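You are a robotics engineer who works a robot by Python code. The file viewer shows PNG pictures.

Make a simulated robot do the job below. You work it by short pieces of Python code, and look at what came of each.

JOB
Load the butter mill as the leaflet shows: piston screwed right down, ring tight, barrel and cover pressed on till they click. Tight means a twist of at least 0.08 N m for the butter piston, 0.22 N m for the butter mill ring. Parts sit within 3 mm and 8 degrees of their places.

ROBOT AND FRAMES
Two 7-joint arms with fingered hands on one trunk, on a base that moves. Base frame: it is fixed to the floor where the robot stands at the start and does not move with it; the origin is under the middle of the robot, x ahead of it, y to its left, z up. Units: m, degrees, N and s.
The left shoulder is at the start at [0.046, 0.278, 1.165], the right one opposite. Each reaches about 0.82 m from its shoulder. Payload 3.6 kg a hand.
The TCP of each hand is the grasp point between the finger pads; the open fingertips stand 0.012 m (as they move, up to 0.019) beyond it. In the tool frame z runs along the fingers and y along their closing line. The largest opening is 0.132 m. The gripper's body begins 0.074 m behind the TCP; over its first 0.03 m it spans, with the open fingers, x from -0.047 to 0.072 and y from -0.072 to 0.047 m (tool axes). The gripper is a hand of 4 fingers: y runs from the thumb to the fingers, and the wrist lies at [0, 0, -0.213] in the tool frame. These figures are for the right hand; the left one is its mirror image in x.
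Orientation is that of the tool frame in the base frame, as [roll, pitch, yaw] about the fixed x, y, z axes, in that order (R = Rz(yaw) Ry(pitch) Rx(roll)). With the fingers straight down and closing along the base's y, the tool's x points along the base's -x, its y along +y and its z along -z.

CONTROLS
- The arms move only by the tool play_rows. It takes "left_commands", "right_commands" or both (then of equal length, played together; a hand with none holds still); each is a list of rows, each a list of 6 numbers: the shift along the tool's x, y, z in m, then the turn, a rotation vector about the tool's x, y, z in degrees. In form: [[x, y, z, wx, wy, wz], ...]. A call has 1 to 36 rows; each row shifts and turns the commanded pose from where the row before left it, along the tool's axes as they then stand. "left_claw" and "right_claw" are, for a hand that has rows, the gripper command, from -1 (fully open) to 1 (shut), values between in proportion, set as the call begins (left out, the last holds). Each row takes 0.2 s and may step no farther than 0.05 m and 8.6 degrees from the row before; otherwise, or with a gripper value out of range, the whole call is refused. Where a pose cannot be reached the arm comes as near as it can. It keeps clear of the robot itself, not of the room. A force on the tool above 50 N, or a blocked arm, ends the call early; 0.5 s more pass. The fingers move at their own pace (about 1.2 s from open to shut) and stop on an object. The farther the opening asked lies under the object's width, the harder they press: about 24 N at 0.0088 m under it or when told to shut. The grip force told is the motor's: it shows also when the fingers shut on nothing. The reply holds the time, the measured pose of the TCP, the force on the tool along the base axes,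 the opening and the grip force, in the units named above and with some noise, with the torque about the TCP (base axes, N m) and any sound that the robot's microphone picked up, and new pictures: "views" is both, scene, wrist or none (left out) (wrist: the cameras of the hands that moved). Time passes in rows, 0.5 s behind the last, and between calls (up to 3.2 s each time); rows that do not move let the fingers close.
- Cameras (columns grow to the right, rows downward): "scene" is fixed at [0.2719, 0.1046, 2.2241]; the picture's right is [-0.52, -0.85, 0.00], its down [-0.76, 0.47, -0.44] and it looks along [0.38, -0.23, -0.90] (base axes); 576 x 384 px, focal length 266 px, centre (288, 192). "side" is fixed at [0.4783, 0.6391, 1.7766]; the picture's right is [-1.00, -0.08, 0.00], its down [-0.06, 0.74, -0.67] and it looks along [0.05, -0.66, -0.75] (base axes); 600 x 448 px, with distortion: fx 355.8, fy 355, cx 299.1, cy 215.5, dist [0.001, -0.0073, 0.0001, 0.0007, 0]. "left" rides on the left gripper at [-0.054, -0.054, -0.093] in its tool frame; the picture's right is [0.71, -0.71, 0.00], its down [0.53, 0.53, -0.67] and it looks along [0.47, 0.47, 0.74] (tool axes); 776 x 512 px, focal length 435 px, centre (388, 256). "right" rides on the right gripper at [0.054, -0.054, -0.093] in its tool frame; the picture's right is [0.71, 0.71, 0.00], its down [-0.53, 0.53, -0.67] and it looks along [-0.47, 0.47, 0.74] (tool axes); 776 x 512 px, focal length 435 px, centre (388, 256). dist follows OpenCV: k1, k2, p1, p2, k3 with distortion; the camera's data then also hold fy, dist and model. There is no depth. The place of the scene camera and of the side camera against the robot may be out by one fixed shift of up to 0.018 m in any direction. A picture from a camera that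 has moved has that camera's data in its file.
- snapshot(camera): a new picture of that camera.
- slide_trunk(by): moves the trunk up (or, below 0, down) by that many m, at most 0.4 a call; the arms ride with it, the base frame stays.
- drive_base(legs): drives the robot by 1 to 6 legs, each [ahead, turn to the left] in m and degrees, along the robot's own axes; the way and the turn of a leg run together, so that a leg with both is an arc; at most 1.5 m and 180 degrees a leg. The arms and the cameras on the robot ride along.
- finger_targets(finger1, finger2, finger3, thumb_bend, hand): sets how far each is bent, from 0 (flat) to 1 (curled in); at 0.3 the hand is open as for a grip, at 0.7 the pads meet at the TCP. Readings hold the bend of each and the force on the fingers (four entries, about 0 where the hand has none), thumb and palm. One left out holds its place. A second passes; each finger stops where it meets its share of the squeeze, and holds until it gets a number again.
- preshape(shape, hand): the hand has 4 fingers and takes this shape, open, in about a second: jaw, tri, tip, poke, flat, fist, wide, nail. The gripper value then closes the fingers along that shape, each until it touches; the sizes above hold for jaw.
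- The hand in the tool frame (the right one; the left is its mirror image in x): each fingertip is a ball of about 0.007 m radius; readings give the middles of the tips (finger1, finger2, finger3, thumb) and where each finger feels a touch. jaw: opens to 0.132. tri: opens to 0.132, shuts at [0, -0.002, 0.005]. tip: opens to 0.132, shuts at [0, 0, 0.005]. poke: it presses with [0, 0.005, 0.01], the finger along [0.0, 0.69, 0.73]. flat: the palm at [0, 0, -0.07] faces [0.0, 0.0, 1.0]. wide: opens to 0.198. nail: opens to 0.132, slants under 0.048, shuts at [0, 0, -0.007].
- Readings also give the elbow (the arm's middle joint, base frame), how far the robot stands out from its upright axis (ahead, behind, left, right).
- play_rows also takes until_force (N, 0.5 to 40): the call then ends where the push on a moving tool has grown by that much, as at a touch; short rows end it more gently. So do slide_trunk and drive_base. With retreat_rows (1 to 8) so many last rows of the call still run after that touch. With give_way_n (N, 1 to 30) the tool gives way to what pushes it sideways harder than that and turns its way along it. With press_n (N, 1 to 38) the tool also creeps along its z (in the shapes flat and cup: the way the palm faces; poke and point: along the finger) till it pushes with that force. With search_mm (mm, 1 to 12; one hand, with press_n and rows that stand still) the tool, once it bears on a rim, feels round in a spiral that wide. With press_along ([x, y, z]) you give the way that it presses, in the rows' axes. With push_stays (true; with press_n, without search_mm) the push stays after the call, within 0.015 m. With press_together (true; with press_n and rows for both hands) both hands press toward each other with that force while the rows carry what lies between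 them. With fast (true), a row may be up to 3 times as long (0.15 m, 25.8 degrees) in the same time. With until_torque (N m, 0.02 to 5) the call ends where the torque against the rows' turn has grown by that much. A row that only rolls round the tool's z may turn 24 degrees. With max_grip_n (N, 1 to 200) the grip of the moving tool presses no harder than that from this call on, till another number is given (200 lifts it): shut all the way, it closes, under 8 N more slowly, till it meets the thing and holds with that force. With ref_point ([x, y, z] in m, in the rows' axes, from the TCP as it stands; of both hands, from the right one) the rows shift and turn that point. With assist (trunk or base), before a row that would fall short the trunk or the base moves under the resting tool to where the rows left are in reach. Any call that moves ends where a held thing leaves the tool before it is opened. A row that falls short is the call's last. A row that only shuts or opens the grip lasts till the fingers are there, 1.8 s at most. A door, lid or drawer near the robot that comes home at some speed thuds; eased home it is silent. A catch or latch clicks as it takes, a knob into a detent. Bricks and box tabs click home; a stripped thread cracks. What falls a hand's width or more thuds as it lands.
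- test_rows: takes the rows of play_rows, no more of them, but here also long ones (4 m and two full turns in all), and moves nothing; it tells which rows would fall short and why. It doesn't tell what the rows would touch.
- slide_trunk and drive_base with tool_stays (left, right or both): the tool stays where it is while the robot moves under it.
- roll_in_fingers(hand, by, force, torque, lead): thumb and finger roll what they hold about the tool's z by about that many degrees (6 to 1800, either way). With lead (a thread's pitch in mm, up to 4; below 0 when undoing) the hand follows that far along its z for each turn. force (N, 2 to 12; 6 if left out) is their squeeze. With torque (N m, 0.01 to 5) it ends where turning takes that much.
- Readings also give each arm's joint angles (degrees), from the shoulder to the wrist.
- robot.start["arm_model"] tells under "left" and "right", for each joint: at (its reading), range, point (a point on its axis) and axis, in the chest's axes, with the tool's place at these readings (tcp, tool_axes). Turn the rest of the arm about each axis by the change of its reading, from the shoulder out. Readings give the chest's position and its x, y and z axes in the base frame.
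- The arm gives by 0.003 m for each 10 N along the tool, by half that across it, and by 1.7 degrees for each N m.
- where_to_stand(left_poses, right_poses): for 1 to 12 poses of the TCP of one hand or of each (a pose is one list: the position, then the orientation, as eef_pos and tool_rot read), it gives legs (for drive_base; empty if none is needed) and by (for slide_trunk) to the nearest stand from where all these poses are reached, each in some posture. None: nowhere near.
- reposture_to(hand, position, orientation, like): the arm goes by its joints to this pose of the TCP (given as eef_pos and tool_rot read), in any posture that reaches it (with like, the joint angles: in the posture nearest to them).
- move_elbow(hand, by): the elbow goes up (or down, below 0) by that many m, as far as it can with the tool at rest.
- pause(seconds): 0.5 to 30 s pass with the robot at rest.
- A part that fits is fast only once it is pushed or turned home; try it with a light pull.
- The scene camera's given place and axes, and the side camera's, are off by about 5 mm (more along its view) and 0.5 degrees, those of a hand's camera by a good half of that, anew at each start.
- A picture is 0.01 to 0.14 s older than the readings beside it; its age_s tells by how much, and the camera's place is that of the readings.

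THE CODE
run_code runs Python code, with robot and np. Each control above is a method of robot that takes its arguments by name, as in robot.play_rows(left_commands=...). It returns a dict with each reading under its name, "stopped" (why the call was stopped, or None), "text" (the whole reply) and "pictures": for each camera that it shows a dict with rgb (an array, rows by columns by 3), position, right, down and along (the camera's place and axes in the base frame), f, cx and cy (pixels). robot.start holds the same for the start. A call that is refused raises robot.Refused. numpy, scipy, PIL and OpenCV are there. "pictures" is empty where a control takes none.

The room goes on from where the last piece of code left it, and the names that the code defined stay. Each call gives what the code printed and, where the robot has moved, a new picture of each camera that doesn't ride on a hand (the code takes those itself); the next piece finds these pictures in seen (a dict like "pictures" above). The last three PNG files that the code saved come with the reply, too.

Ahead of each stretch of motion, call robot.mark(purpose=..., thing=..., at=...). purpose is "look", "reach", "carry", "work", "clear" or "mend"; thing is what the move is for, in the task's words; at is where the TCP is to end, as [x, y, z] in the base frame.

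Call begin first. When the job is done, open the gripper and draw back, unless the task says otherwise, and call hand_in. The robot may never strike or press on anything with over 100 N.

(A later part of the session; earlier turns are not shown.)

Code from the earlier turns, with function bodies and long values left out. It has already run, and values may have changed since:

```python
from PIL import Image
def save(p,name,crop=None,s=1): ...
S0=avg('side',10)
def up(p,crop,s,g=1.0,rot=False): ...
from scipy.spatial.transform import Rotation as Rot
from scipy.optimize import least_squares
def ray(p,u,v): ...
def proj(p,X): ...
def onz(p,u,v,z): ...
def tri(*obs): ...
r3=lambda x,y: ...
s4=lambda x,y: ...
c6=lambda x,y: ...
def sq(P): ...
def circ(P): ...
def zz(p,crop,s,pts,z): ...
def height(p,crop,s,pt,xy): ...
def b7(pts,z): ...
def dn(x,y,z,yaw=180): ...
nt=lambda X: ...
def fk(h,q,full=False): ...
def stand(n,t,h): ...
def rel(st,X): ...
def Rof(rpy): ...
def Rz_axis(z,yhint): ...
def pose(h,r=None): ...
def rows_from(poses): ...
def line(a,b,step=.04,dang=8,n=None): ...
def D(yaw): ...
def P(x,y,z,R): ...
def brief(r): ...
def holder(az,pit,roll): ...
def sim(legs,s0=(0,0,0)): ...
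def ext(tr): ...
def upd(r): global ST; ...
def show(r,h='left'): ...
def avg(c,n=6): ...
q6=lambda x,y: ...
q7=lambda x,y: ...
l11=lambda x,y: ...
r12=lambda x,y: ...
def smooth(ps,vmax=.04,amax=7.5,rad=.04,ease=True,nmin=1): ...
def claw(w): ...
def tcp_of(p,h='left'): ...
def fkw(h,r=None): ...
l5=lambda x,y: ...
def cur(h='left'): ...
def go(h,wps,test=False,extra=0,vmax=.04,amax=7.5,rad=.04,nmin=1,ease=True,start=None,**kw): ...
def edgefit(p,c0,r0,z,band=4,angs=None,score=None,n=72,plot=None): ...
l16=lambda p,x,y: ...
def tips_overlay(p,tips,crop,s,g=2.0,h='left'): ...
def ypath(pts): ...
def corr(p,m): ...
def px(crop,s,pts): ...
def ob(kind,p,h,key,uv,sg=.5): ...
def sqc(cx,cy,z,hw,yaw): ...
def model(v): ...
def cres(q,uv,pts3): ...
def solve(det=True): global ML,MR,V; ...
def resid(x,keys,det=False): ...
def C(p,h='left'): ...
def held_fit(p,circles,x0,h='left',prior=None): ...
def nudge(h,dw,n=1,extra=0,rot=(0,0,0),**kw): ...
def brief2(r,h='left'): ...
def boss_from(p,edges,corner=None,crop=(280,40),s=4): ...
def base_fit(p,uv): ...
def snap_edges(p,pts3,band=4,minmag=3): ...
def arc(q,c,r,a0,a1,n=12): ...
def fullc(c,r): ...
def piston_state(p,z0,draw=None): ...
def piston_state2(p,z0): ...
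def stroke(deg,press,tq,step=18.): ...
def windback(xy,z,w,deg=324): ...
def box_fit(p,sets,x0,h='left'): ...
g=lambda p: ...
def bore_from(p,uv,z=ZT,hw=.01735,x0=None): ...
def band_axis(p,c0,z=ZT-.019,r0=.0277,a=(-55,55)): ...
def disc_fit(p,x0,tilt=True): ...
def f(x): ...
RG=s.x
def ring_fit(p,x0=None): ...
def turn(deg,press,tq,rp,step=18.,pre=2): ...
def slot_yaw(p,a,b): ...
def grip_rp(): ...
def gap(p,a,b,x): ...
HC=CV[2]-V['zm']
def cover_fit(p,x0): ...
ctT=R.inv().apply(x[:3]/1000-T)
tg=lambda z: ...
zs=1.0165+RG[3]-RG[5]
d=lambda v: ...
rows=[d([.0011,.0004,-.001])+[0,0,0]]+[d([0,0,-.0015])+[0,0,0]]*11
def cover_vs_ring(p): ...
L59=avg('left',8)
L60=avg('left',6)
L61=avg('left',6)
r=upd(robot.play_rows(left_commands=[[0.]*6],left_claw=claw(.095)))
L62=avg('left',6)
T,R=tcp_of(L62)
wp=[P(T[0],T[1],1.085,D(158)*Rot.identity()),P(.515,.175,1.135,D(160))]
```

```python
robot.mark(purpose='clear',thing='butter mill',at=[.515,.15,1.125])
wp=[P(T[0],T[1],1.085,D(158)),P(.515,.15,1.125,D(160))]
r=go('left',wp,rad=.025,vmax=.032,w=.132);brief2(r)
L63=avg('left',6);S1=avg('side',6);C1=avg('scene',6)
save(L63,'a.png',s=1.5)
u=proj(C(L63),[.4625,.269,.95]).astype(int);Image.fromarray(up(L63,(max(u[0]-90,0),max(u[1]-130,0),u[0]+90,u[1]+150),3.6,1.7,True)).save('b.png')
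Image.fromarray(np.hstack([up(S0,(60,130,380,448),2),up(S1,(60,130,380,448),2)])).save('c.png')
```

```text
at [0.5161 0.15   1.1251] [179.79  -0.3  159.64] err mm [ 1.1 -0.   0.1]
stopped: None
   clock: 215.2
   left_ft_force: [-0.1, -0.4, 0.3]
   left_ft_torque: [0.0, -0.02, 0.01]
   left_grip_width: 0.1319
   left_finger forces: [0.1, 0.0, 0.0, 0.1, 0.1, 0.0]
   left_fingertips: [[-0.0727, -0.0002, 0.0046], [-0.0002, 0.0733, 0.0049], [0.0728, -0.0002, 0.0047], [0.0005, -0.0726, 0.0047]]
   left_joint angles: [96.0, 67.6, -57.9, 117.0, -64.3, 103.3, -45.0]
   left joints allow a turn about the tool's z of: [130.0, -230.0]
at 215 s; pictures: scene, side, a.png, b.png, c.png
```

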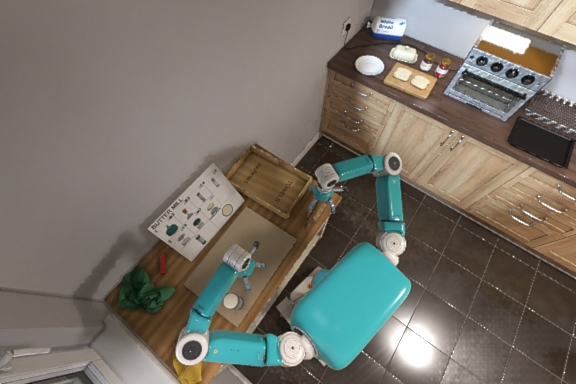

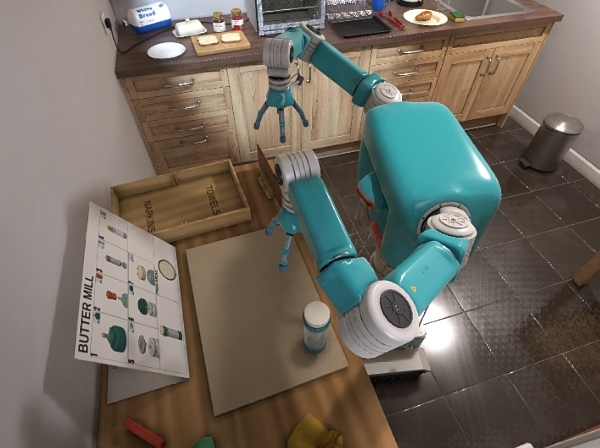

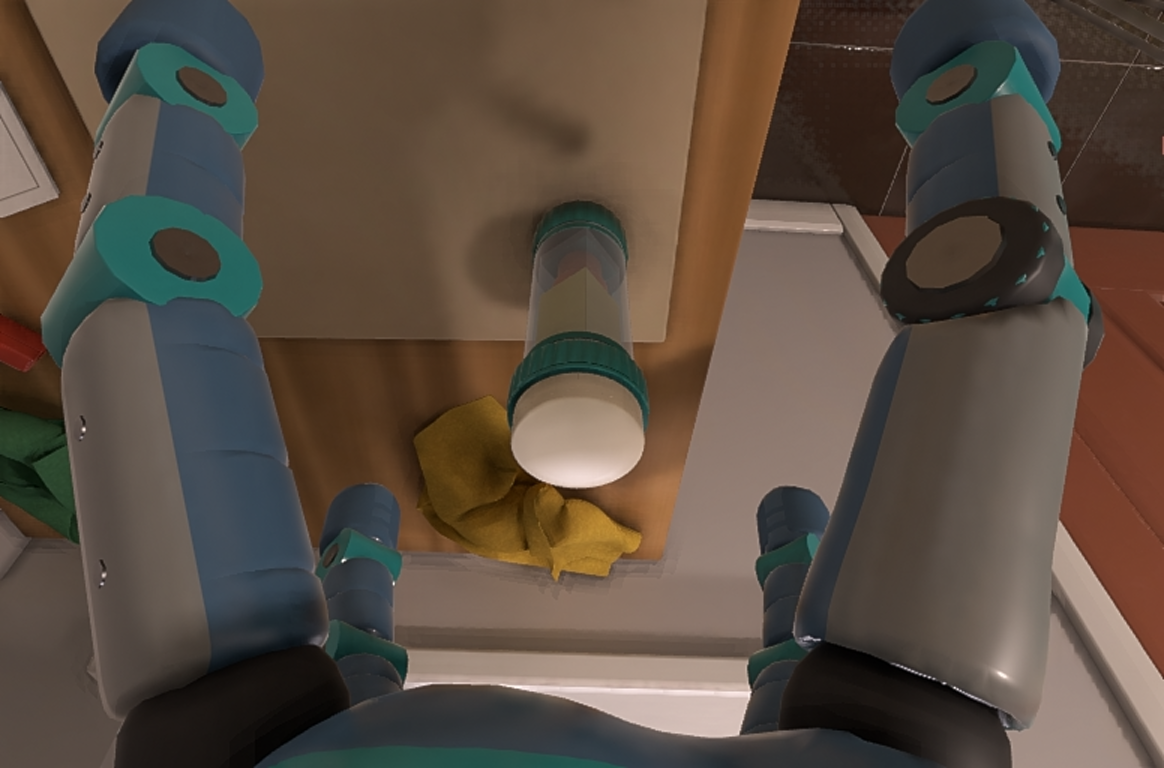

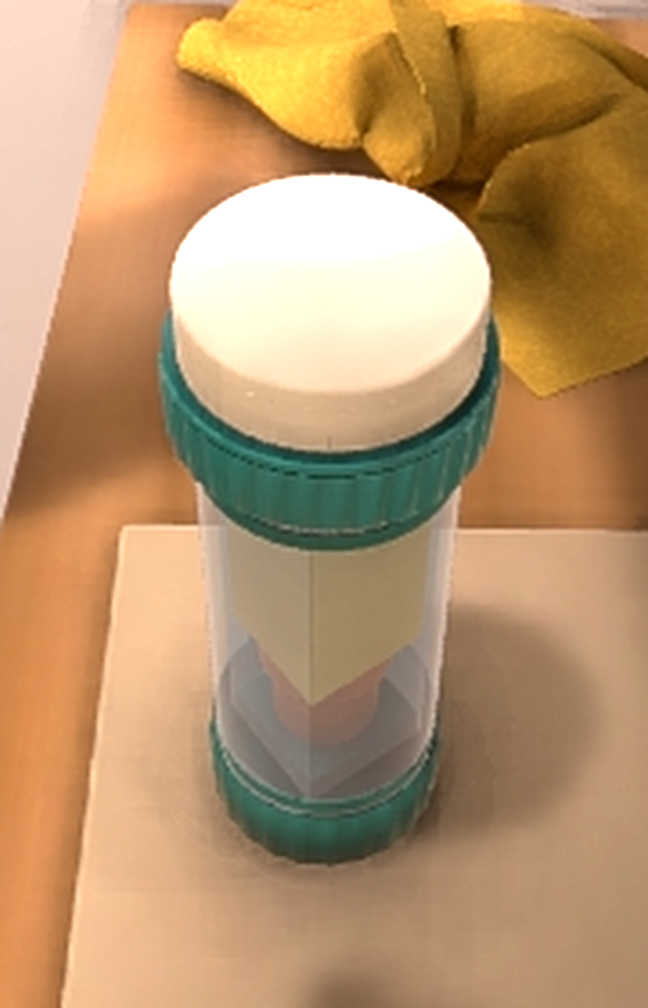

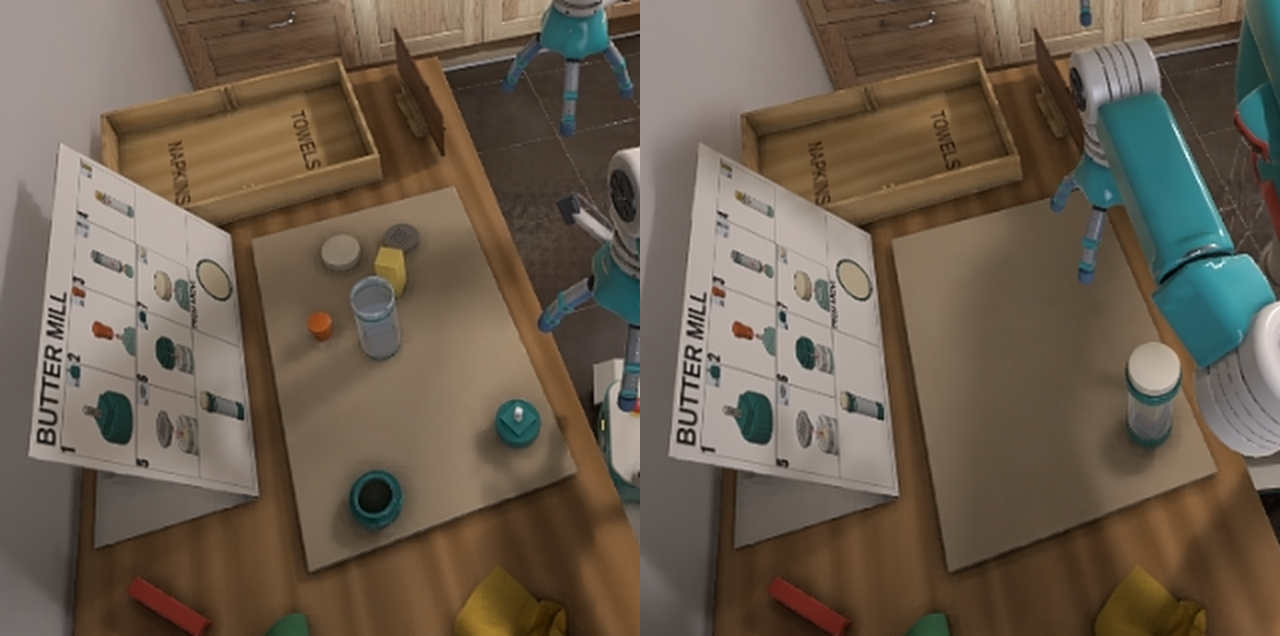

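Request:
hand_in()

```text
Handed in.
```

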